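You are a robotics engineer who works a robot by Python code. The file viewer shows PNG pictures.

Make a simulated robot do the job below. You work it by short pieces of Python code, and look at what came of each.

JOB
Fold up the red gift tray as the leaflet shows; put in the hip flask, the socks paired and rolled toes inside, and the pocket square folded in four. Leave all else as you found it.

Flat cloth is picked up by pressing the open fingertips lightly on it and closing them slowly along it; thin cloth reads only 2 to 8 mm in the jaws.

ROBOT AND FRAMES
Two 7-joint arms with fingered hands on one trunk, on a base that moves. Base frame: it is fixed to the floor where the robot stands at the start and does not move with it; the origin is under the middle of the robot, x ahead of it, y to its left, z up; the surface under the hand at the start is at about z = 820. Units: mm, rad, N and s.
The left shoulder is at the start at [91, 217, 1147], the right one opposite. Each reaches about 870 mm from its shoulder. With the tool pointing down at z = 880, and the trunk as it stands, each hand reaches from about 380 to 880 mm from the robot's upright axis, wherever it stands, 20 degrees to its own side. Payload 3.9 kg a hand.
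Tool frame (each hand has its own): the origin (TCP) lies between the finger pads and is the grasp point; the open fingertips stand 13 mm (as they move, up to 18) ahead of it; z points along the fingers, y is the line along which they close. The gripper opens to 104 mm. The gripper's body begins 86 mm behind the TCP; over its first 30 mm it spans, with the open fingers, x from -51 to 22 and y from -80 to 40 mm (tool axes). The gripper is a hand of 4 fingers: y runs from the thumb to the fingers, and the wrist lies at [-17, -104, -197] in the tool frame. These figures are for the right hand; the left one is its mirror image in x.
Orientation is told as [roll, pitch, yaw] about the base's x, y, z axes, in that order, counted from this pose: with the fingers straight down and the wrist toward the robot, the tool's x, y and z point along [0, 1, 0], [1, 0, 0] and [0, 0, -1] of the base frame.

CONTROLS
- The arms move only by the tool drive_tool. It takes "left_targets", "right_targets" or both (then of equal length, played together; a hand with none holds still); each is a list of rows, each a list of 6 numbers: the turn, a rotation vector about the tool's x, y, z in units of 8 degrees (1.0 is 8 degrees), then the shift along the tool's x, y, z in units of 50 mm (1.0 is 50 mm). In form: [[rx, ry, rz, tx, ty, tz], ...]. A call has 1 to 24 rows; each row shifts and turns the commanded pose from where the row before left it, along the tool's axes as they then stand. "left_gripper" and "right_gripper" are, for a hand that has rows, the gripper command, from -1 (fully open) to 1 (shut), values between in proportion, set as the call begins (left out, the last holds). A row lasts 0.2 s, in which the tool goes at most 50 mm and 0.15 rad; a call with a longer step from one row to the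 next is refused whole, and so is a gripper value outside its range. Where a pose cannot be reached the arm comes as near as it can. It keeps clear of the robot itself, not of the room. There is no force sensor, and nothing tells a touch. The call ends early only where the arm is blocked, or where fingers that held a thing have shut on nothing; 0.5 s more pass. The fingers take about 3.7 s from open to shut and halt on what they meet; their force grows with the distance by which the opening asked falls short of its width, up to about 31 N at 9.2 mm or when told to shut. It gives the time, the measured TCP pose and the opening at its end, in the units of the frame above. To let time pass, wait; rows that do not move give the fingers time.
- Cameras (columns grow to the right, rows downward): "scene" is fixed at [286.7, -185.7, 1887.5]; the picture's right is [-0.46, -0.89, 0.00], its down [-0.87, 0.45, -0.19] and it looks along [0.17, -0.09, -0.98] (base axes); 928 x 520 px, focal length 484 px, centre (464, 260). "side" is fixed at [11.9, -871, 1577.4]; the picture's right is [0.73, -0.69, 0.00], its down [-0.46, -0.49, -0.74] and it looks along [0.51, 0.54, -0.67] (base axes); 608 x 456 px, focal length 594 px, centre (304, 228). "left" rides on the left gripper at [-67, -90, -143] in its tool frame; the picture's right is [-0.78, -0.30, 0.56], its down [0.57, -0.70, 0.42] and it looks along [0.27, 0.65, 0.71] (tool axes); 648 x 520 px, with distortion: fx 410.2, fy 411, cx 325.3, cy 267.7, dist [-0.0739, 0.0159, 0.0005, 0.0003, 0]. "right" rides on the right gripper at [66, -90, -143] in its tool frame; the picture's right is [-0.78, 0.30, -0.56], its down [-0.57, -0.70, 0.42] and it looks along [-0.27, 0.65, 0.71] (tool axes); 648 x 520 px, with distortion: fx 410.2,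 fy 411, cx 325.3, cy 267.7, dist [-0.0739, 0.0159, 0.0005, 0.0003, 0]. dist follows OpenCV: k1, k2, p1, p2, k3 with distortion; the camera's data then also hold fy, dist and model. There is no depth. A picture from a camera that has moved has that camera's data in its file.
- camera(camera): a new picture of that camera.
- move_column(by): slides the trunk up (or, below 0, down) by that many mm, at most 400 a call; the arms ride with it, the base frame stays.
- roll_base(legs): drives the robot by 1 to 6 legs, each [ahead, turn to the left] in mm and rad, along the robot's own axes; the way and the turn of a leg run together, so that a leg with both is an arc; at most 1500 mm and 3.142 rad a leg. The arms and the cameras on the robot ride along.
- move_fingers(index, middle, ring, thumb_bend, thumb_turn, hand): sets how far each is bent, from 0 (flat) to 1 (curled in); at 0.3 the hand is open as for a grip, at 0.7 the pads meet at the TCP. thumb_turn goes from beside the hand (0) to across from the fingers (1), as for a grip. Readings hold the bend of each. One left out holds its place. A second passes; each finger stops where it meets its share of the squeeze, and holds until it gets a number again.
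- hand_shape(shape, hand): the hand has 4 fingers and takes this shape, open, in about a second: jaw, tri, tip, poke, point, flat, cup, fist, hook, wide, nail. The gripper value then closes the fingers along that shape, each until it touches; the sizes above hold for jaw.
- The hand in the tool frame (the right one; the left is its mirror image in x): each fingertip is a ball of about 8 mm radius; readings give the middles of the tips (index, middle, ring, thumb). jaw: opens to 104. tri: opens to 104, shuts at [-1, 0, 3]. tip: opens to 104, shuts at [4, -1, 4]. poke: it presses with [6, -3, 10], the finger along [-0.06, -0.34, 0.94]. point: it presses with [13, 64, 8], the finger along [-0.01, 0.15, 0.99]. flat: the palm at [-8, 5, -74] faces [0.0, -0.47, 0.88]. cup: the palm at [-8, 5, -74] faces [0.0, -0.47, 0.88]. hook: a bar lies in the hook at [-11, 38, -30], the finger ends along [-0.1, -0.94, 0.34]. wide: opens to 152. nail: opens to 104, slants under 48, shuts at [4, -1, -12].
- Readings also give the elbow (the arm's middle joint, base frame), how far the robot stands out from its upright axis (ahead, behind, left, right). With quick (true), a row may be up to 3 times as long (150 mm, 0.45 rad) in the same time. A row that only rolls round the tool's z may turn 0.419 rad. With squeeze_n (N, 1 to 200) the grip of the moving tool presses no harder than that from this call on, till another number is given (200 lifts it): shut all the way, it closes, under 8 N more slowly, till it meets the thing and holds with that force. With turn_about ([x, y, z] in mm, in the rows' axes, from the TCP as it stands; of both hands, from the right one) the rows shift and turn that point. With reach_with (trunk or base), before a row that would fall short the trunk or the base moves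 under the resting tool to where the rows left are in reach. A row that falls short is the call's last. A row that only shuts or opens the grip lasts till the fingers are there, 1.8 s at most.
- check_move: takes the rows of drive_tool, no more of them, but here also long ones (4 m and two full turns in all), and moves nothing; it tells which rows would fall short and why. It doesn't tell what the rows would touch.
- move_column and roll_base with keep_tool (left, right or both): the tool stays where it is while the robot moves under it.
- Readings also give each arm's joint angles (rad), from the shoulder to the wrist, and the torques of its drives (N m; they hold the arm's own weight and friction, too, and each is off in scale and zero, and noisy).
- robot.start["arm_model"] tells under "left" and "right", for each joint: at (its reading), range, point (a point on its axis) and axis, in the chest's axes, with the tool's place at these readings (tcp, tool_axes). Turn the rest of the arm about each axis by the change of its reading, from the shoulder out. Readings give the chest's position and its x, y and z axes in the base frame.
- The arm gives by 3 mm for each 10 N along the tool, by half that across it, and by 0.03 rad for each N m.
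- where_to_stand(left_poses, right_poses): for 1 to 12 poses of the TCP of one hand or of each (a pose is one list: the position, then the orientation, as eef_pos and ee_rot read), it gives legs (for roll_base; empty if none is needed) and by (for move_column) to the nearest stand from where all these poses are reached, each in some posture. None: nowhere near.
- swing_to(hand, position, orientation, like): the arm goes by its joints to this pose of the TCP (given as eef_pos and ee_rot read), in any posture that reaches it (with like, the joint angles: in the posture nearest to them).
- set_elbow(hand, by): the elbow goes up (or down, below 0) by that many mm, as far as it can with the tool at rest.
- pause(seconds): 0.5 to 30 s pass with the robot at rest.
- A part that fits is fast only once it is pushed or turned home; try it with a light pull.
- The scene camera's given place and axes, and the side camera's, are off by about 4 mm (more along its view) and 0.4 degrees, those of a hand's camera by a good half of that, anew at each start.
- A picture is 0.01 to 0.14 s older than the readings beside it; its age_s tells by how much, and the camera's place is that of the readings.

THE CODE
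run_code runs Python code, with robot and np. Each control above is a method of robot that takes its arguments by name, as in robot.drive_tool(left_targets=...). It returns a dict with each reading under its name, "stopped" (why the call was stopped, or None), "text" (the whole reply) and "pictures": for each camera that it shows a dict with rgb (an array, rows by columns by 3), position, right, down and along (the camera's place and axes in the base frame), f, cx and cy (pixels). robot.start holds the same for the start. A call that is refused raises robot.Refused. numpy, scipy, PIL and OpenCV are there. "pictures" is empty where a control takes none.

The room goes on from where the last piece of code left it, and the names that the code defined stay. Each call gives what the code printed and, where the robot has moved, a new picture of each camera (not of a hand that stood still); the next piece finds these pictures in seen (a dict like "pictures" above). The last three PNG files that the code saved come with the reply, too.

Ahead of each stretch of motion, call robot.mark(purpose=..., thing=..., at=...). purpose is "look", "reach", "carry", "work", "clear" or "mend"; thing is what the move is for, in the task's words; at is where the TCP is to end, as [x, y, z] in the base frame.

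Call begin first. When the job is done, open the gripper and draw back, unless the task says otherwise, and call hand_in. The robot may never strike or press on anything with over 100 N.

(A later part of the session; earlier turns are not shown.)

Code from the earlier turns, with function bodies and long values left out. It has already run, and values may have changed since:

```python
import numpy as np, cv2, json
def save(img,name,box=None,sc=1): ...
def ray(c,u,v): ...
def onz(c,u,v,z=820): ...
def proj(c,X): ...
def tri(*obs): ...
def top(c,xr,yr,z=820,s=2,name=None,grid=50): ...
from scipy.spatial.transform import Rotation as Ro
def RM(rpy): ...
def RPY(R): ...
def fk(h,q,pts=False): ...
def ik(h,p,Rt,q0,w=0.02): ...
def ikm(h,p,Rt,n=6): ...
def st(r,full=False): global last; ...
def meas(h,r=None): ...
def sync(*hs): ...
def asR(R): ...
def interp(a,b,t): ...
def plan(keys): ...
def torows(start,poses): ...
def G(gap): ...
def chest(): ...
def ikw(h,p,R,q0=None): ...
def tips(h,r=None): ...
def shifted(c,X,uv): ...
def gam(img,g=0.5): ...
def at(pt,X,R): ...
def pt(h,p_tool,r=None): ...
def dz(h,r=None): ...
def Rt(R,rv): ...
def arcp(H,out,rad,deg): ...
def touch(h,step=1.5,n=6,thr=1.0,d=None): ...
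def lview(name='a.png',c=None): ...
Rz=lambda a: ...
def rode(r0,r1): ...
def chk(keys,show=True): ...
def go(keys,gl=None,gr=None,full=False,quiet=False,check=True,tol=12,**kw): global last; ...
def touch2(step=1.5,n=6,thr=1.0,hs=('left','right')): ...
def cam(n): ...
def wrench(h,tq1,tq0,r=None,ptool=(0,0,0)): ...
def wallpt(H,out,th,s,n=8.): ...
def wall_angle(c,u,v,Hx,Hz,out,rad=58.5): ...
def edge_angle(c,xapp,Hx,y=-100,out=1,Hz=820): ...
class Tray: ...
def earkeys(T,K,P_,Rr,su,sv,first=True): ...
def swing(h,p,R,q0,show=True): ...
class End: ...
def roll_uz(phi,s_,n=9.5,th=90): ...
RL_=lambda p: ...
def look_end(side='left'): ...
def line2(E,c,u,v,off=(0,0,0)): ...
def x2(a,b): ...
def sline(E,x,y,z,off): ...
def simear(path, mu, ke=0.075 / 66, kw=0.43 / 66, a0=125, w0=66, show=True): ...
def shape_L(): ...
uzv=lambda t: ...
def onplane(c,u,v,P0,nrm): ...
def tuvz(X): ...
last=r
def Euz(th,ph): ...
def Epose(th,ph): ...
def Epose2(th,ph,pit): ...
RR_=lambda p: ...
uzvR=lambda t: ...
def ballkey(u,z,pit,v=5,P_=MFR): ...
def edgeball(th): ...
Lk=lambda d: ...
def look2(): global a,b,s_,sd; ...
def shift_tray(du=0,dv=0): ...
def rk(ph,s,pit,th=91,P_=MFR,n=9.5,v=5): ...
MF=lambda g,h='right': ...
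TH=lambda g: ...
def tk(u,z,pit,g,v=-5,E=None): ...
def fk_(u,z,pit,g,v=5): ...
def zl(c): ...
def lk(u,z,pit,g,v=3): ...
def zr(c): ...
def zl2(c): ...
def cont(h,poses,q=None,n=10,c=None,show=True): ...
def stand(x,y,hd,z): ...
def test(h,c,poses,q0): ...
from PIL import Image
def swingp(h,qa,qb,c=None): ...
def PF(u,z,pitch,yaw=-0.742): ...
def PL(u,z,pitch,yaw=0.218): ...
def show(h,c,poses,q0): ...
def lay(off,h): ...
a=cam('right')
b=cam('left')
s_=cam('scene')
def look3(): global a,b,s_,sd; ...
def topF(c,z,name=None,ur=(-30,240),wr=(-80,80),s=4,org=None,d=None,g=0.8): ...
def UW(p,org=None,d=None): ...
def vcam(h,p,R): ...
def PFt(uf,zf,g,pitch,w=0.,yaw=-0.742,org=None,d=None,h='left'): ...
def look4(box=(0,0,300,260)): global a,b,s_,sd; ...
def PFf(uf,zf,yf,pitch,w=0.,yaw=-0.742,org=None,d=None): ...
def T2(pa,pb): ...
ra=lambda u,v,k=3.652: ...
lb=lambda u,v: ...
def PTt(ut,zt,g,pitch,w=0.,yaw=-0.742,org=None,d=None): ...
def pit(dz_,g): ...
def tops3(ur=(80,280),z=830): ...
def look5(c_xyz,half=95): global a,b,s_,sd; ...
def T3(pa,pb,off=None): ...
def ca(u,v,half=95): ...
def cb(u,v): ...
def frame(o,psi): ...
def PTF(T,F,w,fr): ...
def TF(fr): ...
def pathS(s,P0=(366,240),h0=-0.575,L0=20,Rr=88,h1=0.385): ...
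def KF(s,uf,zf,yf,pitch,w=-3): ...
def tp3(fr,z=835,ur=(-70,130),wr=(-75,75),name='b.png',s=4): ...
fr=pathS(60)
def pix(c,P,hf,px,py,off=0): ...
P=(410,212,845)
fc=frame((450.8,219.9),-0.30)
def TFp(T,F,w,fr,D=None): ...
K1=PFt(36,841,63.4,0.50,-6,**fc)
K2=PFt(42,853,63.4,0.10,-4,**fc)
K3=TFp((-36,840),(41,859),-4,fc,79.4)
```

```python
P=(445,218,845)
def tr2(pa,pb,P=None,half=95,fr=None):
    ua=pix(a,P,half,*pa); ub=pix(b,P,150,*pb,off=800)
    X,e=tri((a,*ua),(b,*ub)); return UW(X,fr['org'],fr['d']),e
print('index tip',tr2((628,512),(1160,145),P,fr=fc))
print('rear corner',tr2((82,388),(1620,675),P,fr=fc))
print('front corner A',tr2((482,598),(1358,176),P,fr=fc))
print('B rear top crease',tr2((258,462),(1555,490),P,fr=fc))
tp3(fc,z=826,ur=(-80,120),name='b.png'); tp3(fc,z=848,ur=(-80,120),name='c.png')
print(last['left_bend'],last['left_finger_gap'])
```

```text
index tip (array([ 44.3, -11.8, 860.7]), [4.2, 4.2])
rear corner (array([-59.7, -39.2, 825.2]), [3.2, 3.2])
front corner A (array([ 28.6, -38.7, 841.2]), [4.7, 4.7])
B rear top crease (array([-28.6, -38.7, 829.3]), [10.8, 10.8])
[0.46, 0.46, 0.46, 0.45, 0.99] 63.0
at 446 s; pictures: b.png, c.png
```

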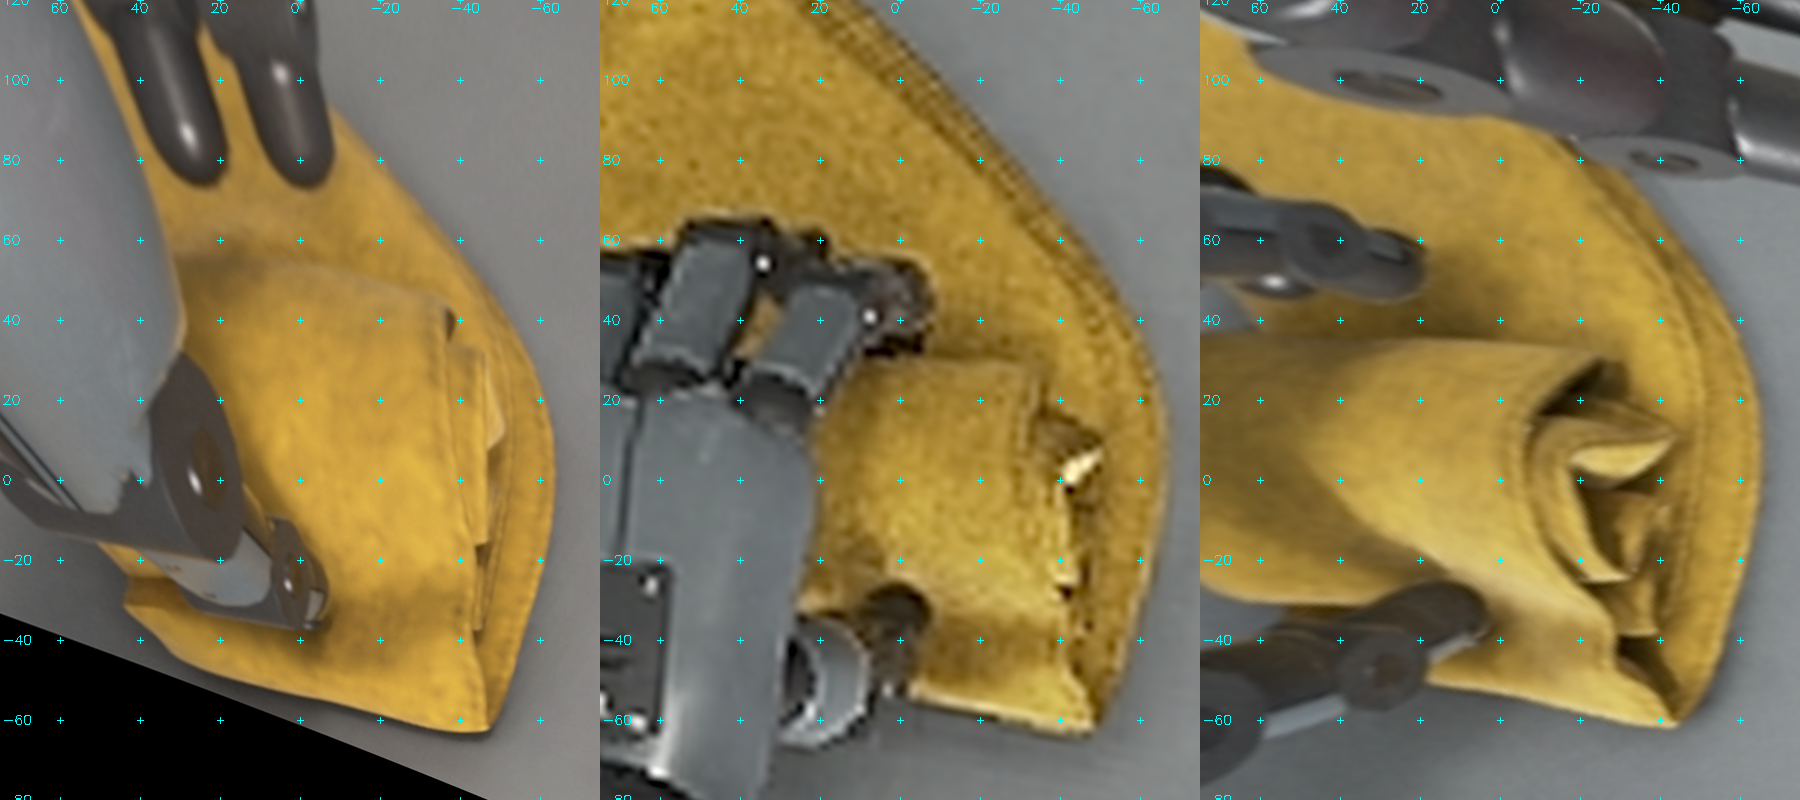

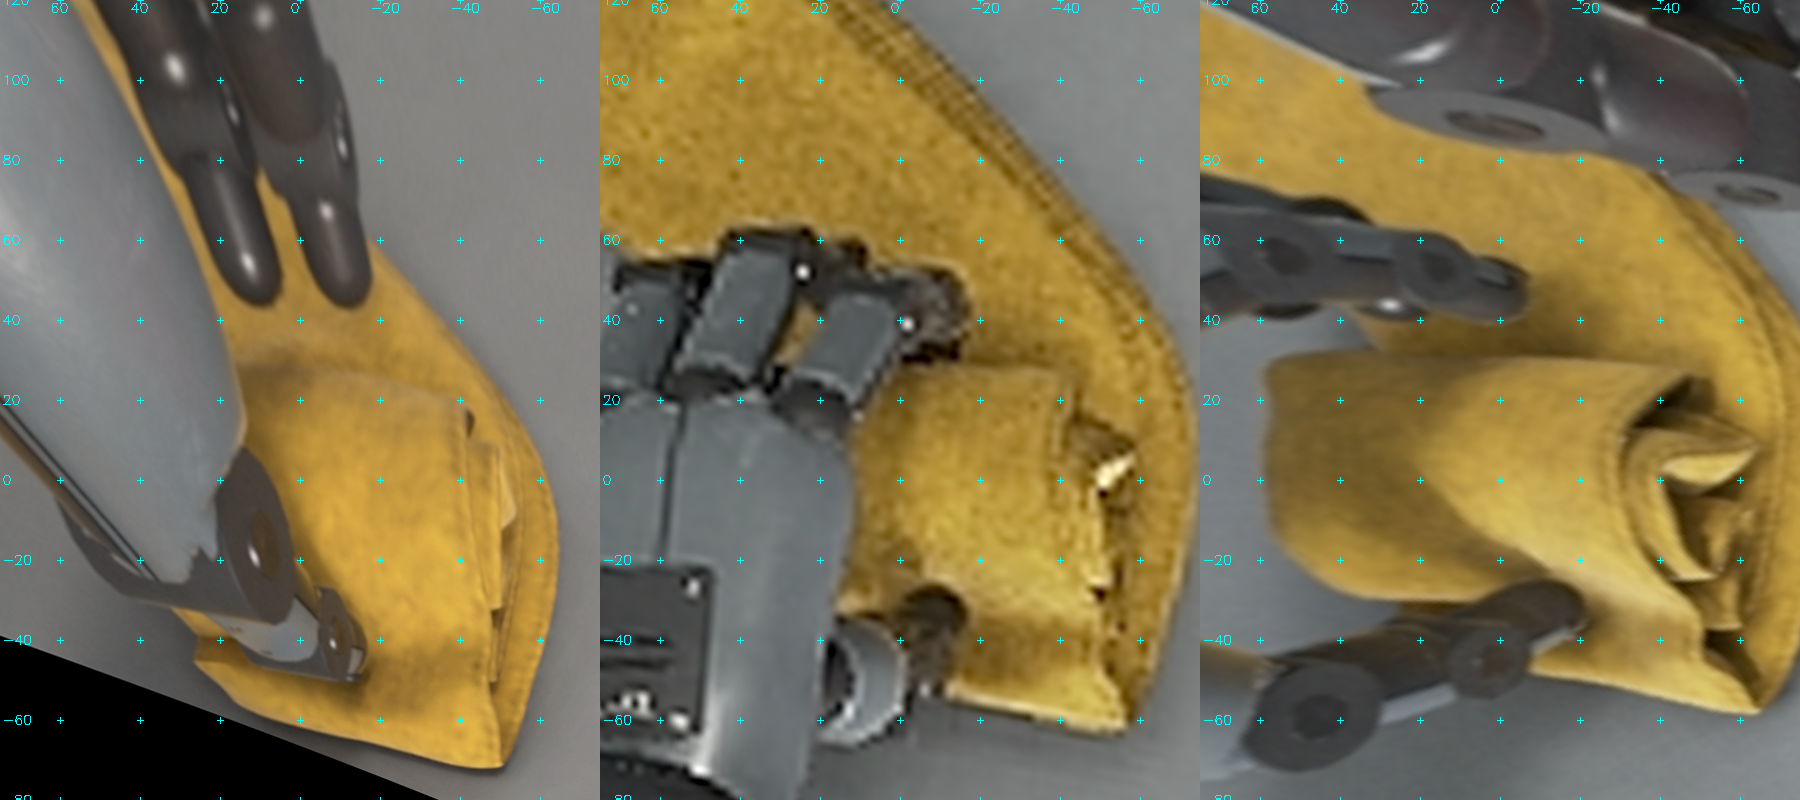

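```python
r=go([dict(L=PTt(-35.5,839.5,63,-0.13,-4,**fc),n=2)])
r=robot.move_fingers(index=0.6,middle=0.6,ring=0.6,thumb_bend=0.59,hand='left'); st(r,True)
print(TF(fc))
look5((448,218,845))
```

```text
left [453.8 215.9 848.2] [-0.004 -0.134 -0.298] err [0.1 1.1 0.5] [-0.005 -0.003  0.001] gap 63.0 q [ 1.15  0.74 -1.78  2.01  0.17 -1.21  1.88]
left [453.8 215.6 848.2] [-0.004 -0.136 -0.298] fingers gap 30.0 q [ 1.15  0.74 -1.78  2.01  0.17 -1.21  1.88]
    bend [0.6, 0.6, 0.6, 0.59, 1.0] tips [[-8.7, 20.7, 4.8], [10.9, 20.8, 3.7], [30.6, 22.1, 1.6], [-2.7, -24.2, 3.4]] tq [15.67, 2.38, 7.66, 2.33, -1.31, -0.28, 0.35] elb [348.1, 595.0, 1156.0]
right [440.1  14.4 949.7] [0.002 0.004 1.25 ] jaw gap 42.8 q [ 0.63  1.24 -0.76  1.59 -1.2   1.12  1.98]
    bend [0.53, 0.53, 0.53, 0.54, 1.0] tips [[9.8, 30.4, 4.6], [-10.9, 30.2, 4.2], [-31.4, 30.0, 1.3], [-0.4, -31.0, 3.2]] tq [10.12, 8.31, 7.91, 1.22, 1.35, -0.16, 0.07] elb [98.8, -199.0, 1165.2]
base [-36.1, 301.9, -0.154] chest [-36.2, 301.9, 1228.1] t 448.0
[[ 25.3 -11.8 846.3]
 [ 25.3   7.7 847.3]
 [ 26.2  27.4 849.5]
 [-19.4  -6.  841.6]]
at 448 s; pictures: scene, left, side, a.png, c.png
```

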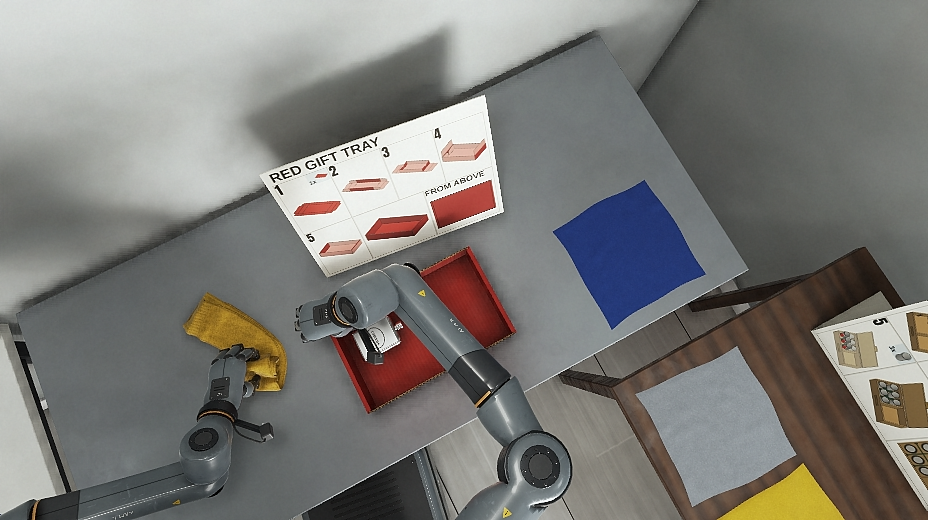

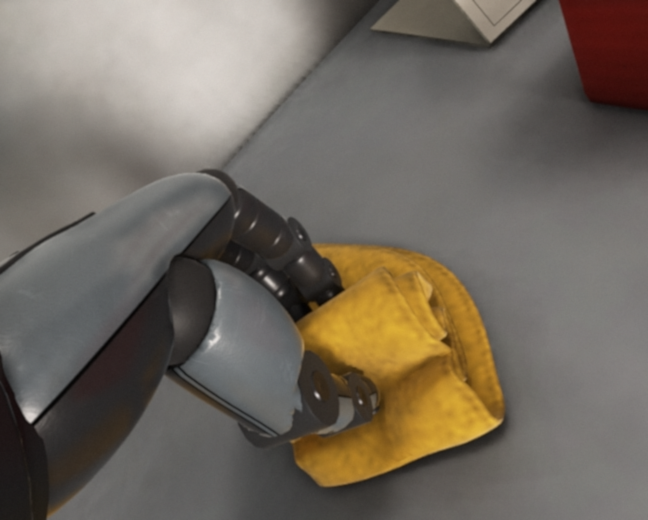

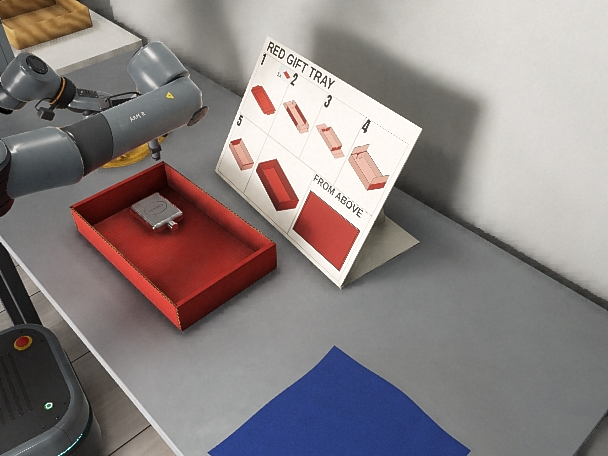

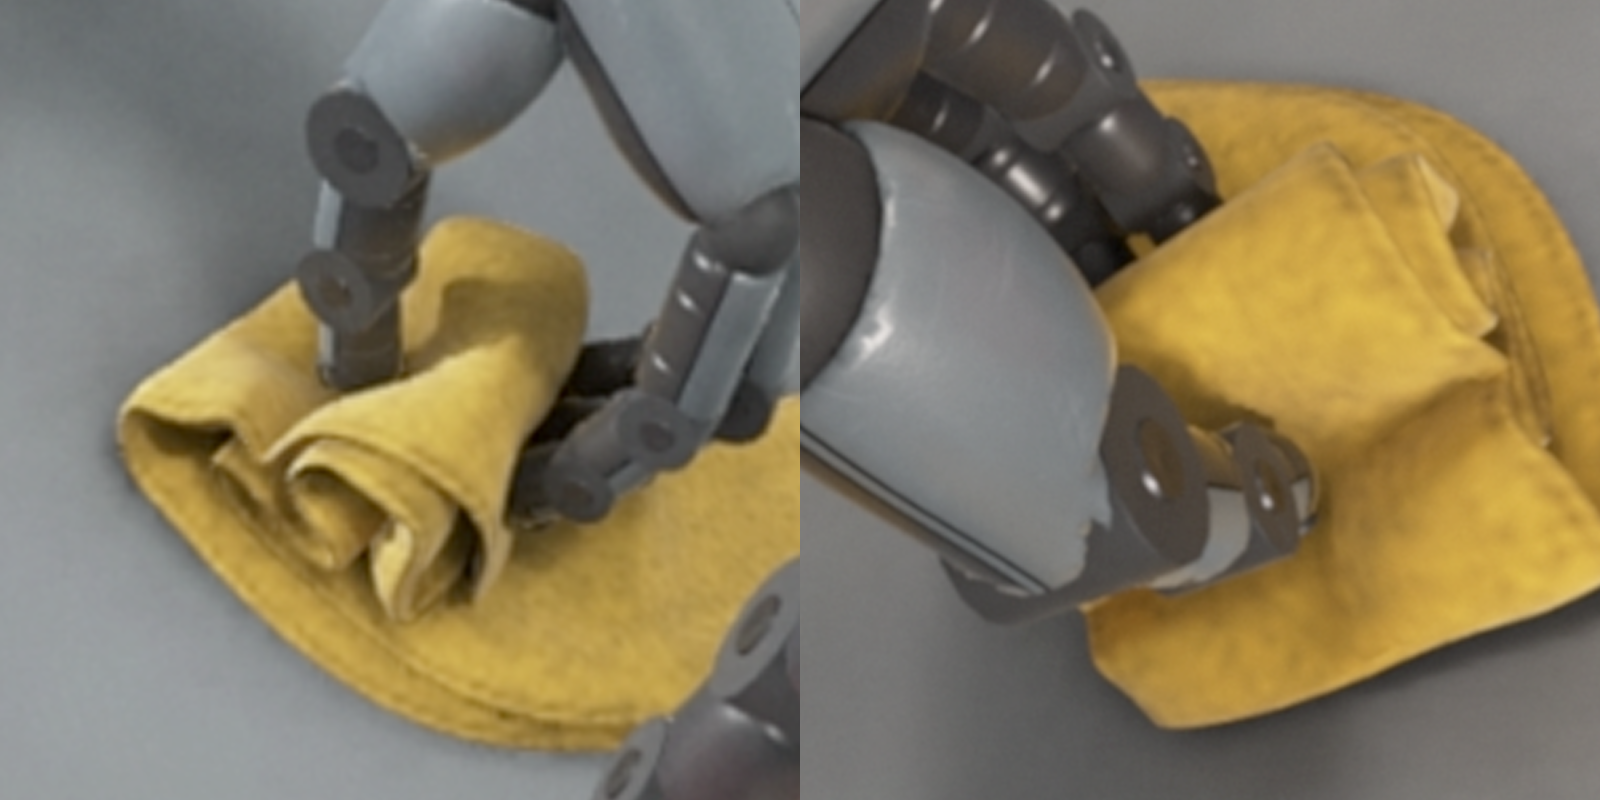

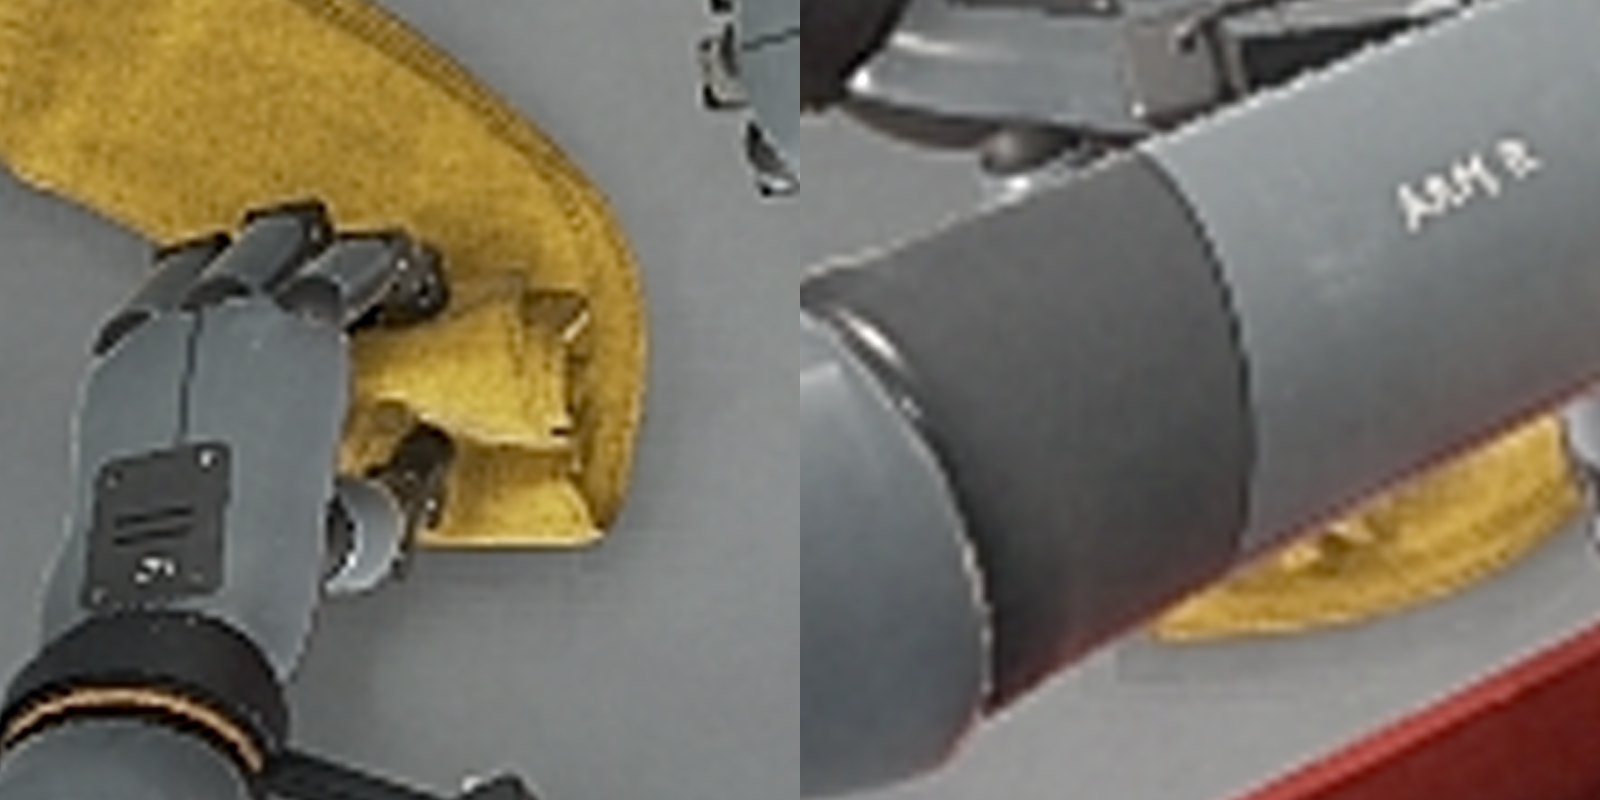

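```python
def KC(o,psi,z,pitch,roll=0.):
    "pose with pinch centre (tool (0,-1.5,3.6)) at o,z"
    return at((0,-1.5,3.6),np.array([o[0],o[1],z]),RM([roll,pitch,psi]))
def XY(fr,u,w): return (fr['org']+u*fr['d']+w*np.array([-fr['d'][1],fr['d'][0],0]))[:2]
ks=[dict(L=KC(XY(fc,3,-3.5),-0.27,854,0.02),n=2),
    dict(L=KC(XY(fc,2,-4),-0.17,862,0.36),n=3),
    dict(L=KC(XY(fc,-3,-5),-0.06,863,0.70),n=3),
    dict(L=KC(XY(fc,-8,-7),0.02,856,0.95),n=3)]
robot.mark(purpose='work',thing='socks: roll on toward the cuff',at=ks[-1]['L'][0].tolist())
r=go(ks)
print(TF(fc))
look5((440,218,850))
Image.fromarray(np.hstack([gam(b['rgb'],0.75),gam(a['rgb'],0.75)])).save('b.png')
```

```text
left [444.6 216.  857.8] [-0.005  0.953  0.019] err [-0.3  0.3  0.9] [-0.003  0.003  0.003] gap 29.2 q [ 1.23  0.51 -1.4   1.38  1.65 -1.42  1.24]
[[ 5.900e+00 -1.180e+01  8.392e+02]
 [-5.000e-01  7.300e+00  8.392e+02]
 [-3.600e+00  2.710e+01  8.388e+02]
 [-1.980e+01 -1.340e+01  8.756e+02]]
at 451 s; pictures: scene, left, side, a.png, c.png, b.png
```

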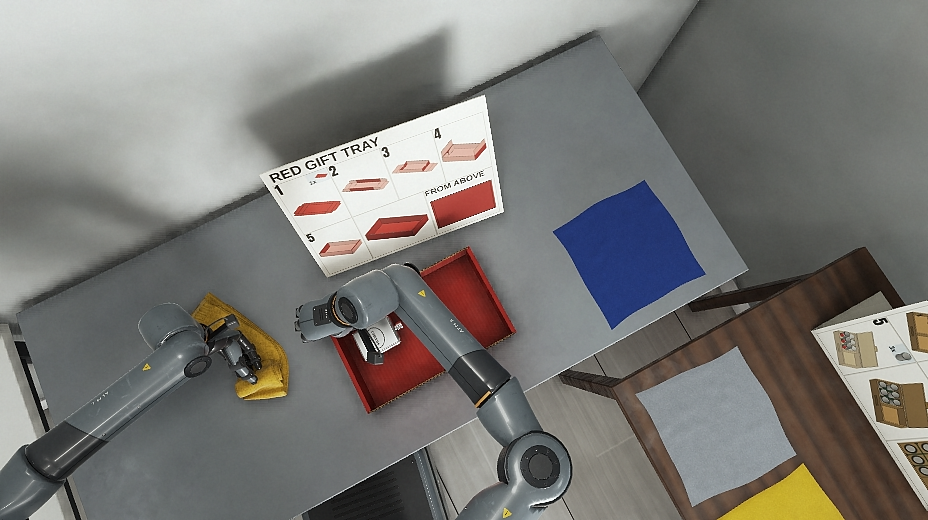

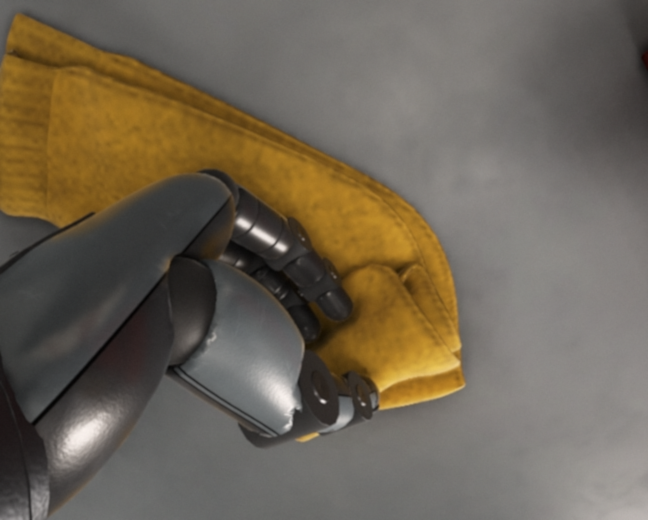

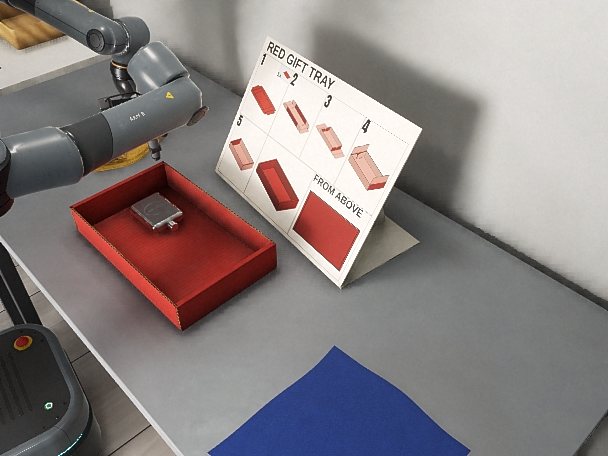

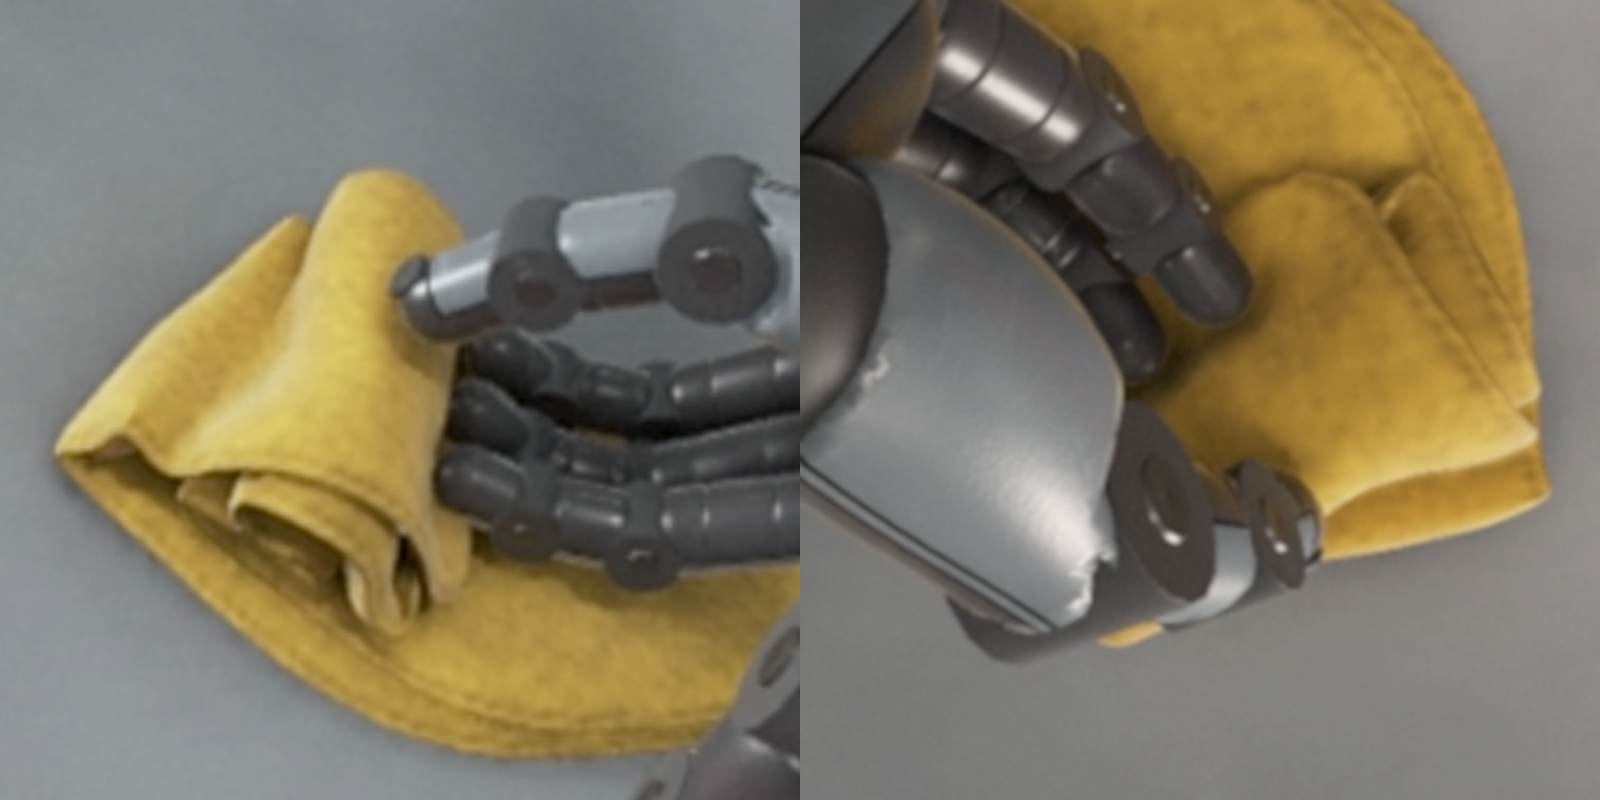

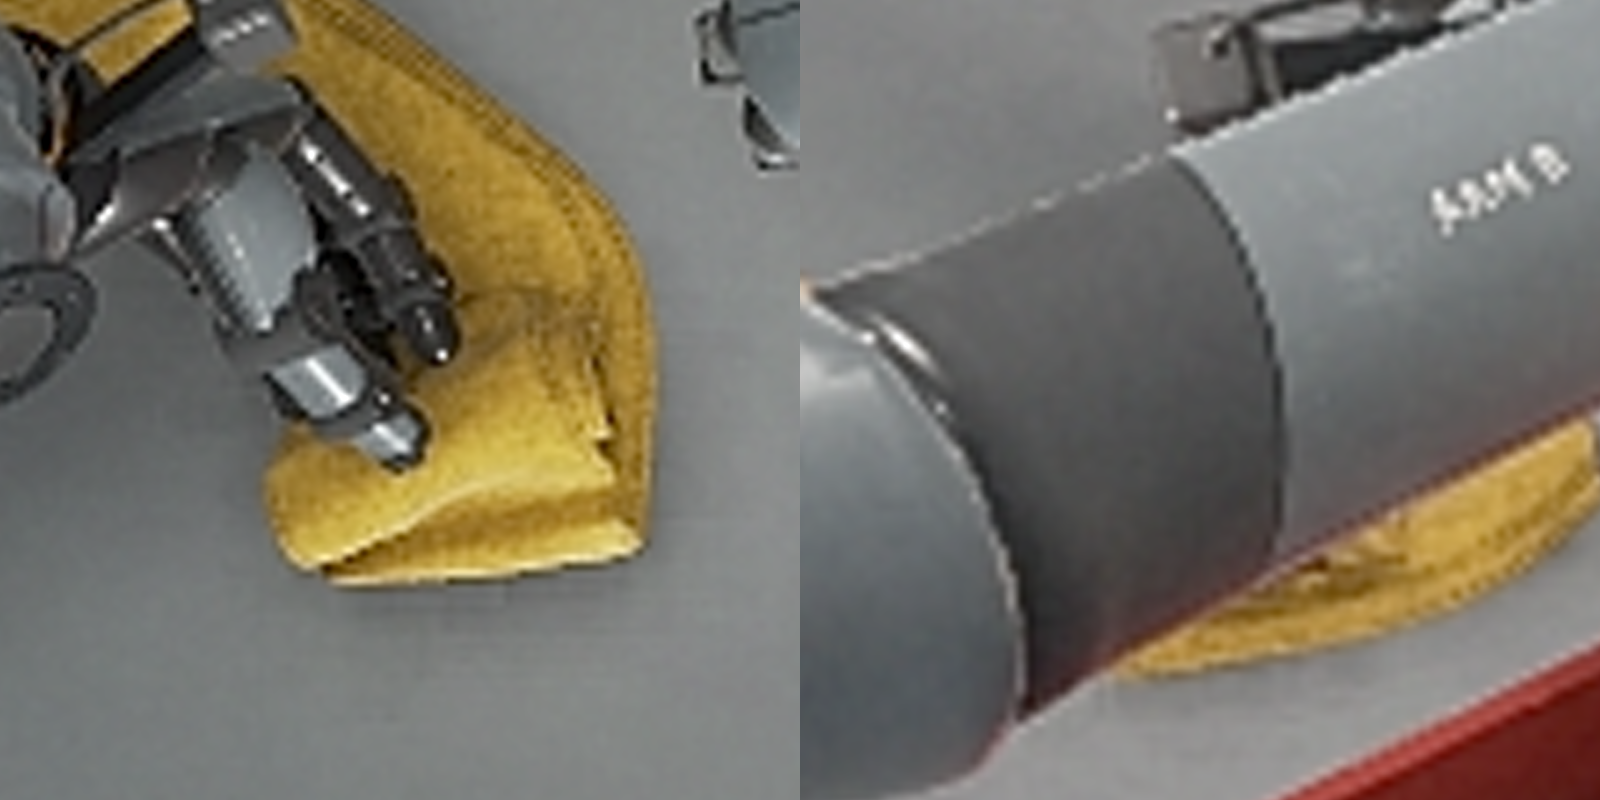

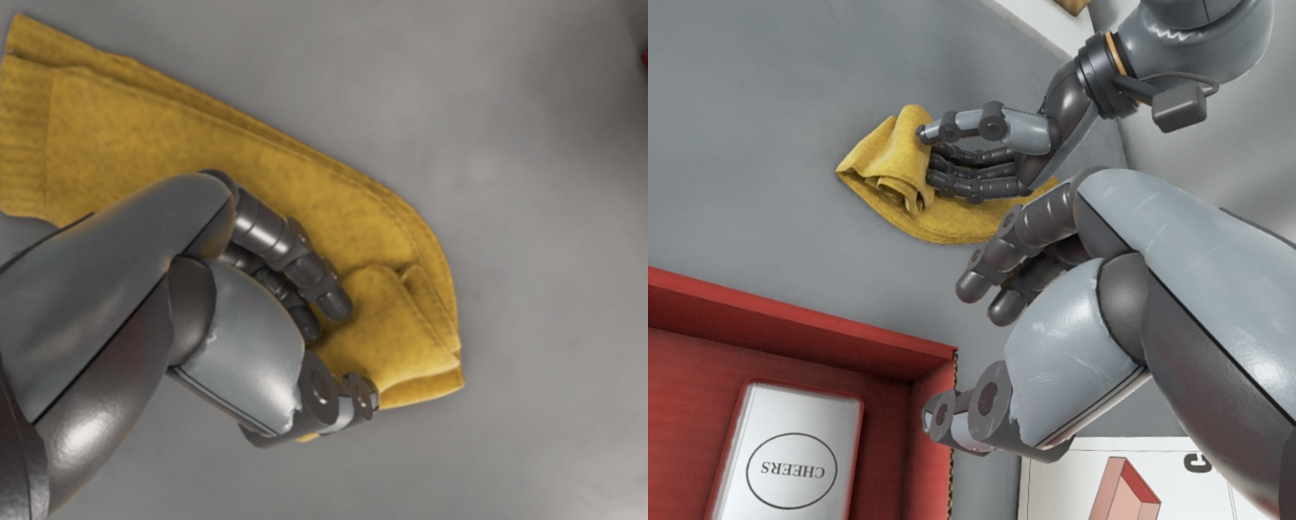

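```python
P=(440,218,850)
print('index tip',tr2((462,478),(1212,285),P,fr=fc))
print('rear corner',tr2((57,452),(1550,494),P,fr=fc))
print('front corner A',tr2((440,600),(1368,195),P,fr=fc))
print('B rear top crease',tr2((232,508),(1538,392),P,fr=fc))
print('A valley',tr2((170,474),(1535,435),P,fr=fc))
tp3(fc,z=826,ur=(-90,110),name='b.png'); tp3(fc,z=848,ur=(-90,110),name='c.png')
```

```text
index tip (array([  9.8, -14.2, 851. ]), [0.4, 0.4])
rear corner (array([-56.8, -58. , 834.6]), [0.8, 0.8])
front corner A (array([ 17.5, -43.5, 849. ]), [1.3, 1.3])
B rear top crease (array([-24.3, -59.6, 851.8]), [0.5, 0.5])
A valley (array([-36.5, -57.2, 846.3]), [0.2, 0.2])
at 451 s; pictures: b.png, c.png
```

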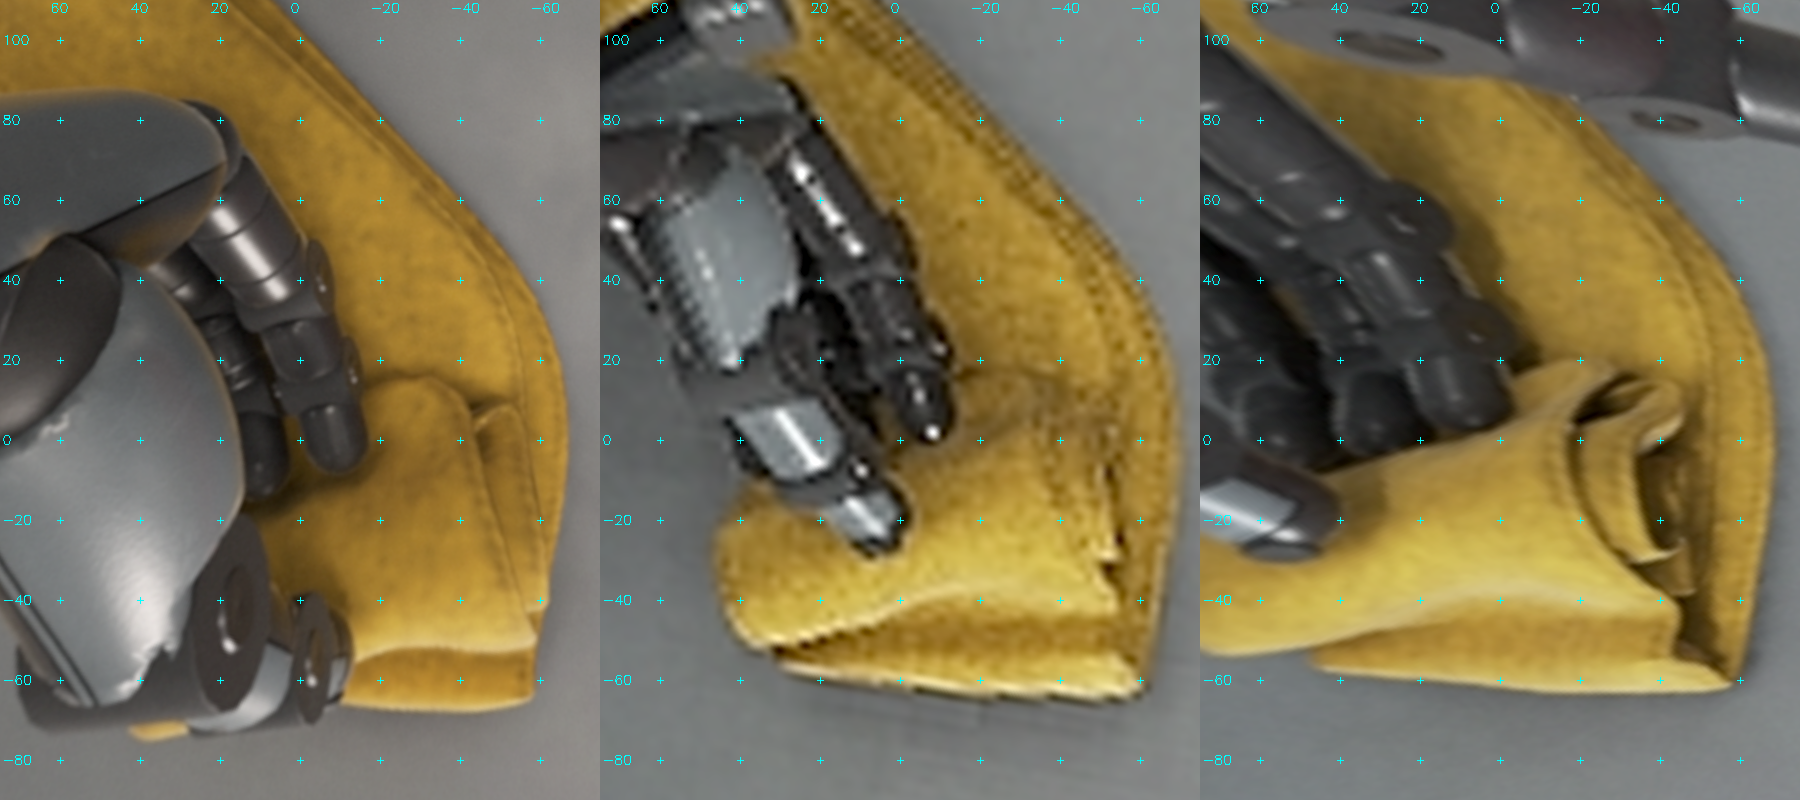

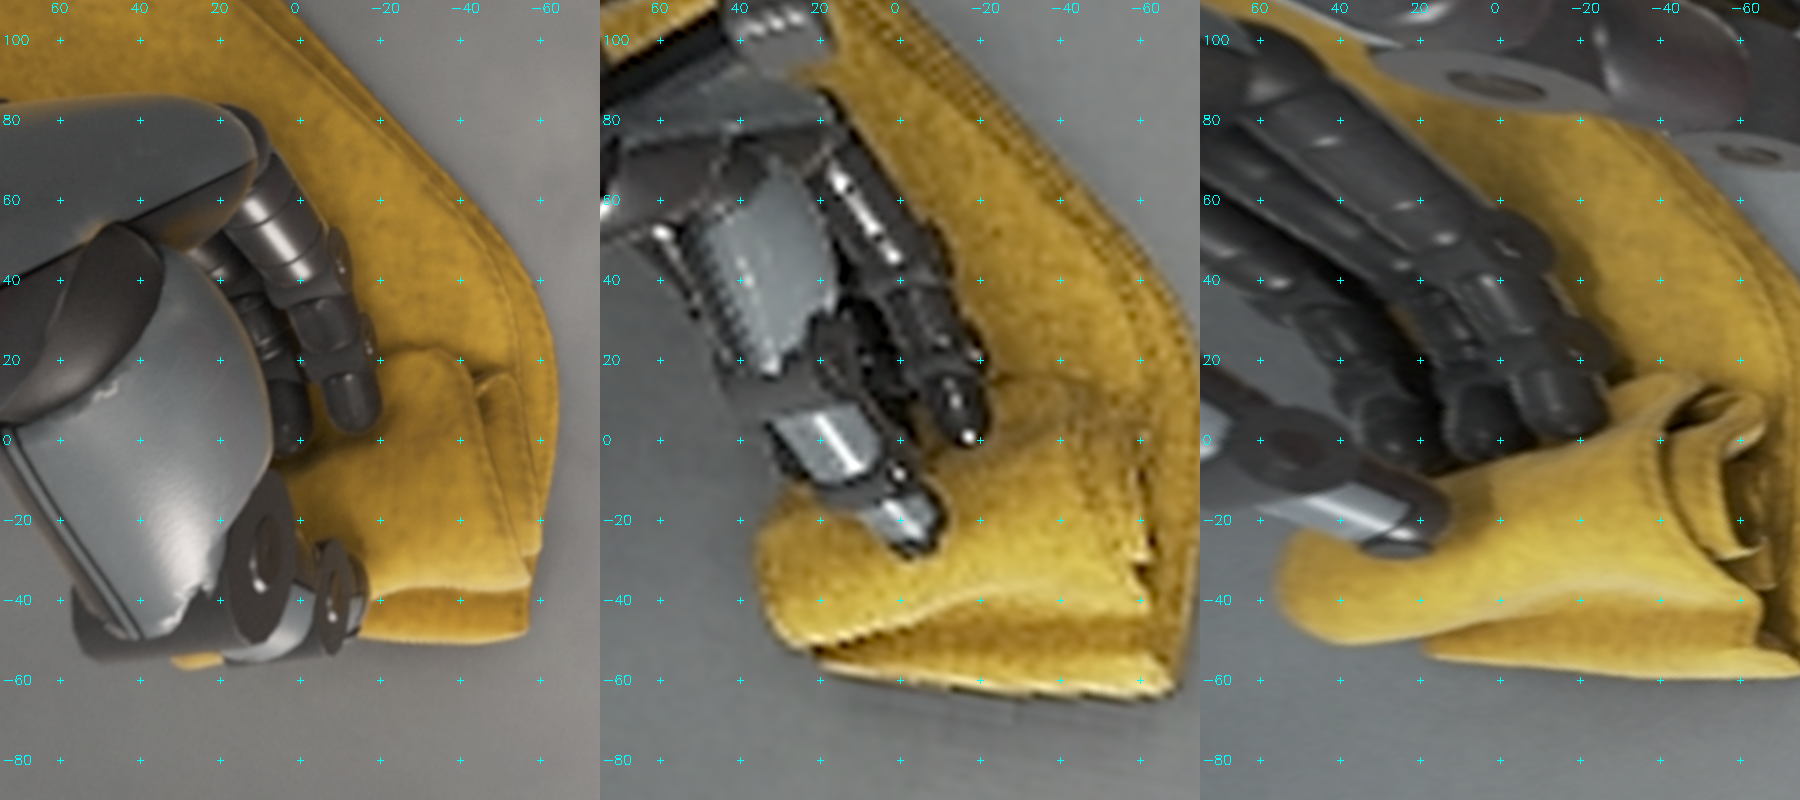

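```python
fd=frame(XY(fc,-24,-12),-0.08); print(fd['org'],TF(fd))
K1=PFt(29,842,38,0.70,-2,**fd)
K2=PFt(30,846,42,0.25,-4,**fd)
K3=TFp((-28,837.5),(29,846.5),-5,fd,58)
robot.mark(purpose='mend',thing='socks: grip the roll anew after the slip',at=K3[0].tolist())
sync('left')
r=go([dict(L=K1,n=3),dict(L=K2,n=4),dict(L=K3,n=3)],gl=G(42))
print(TF(fd))
look5((430,215,845))
```

```text
[424.32568178 215.52844709   0.        ] [[ 29.3  -6.3 839.2]
 [ 27.2  13.7 839.2]
 [ 28.5  33.7 838.8]
 [  3.8  -2.2 875.6]]
left [425.4 210.8 845.4] [ 0.002 -0.181 -0.08 ] err [ 0.5  0.3 -0.3] [ 0.002 -0.004  0.   ] gap 42.0 q [ 1.22  0.6  -1.88  2.03  0.23 -1.48  2.16]
[[ 29.9 -13.3 846.6]
 [ 30.5   6.5 846.7]
 [ 29.8  27.2 849.4]
 [-27.4  -4.7 837.1]]
at 454 s; pictures: scene, left, side, a.png, c.png
```

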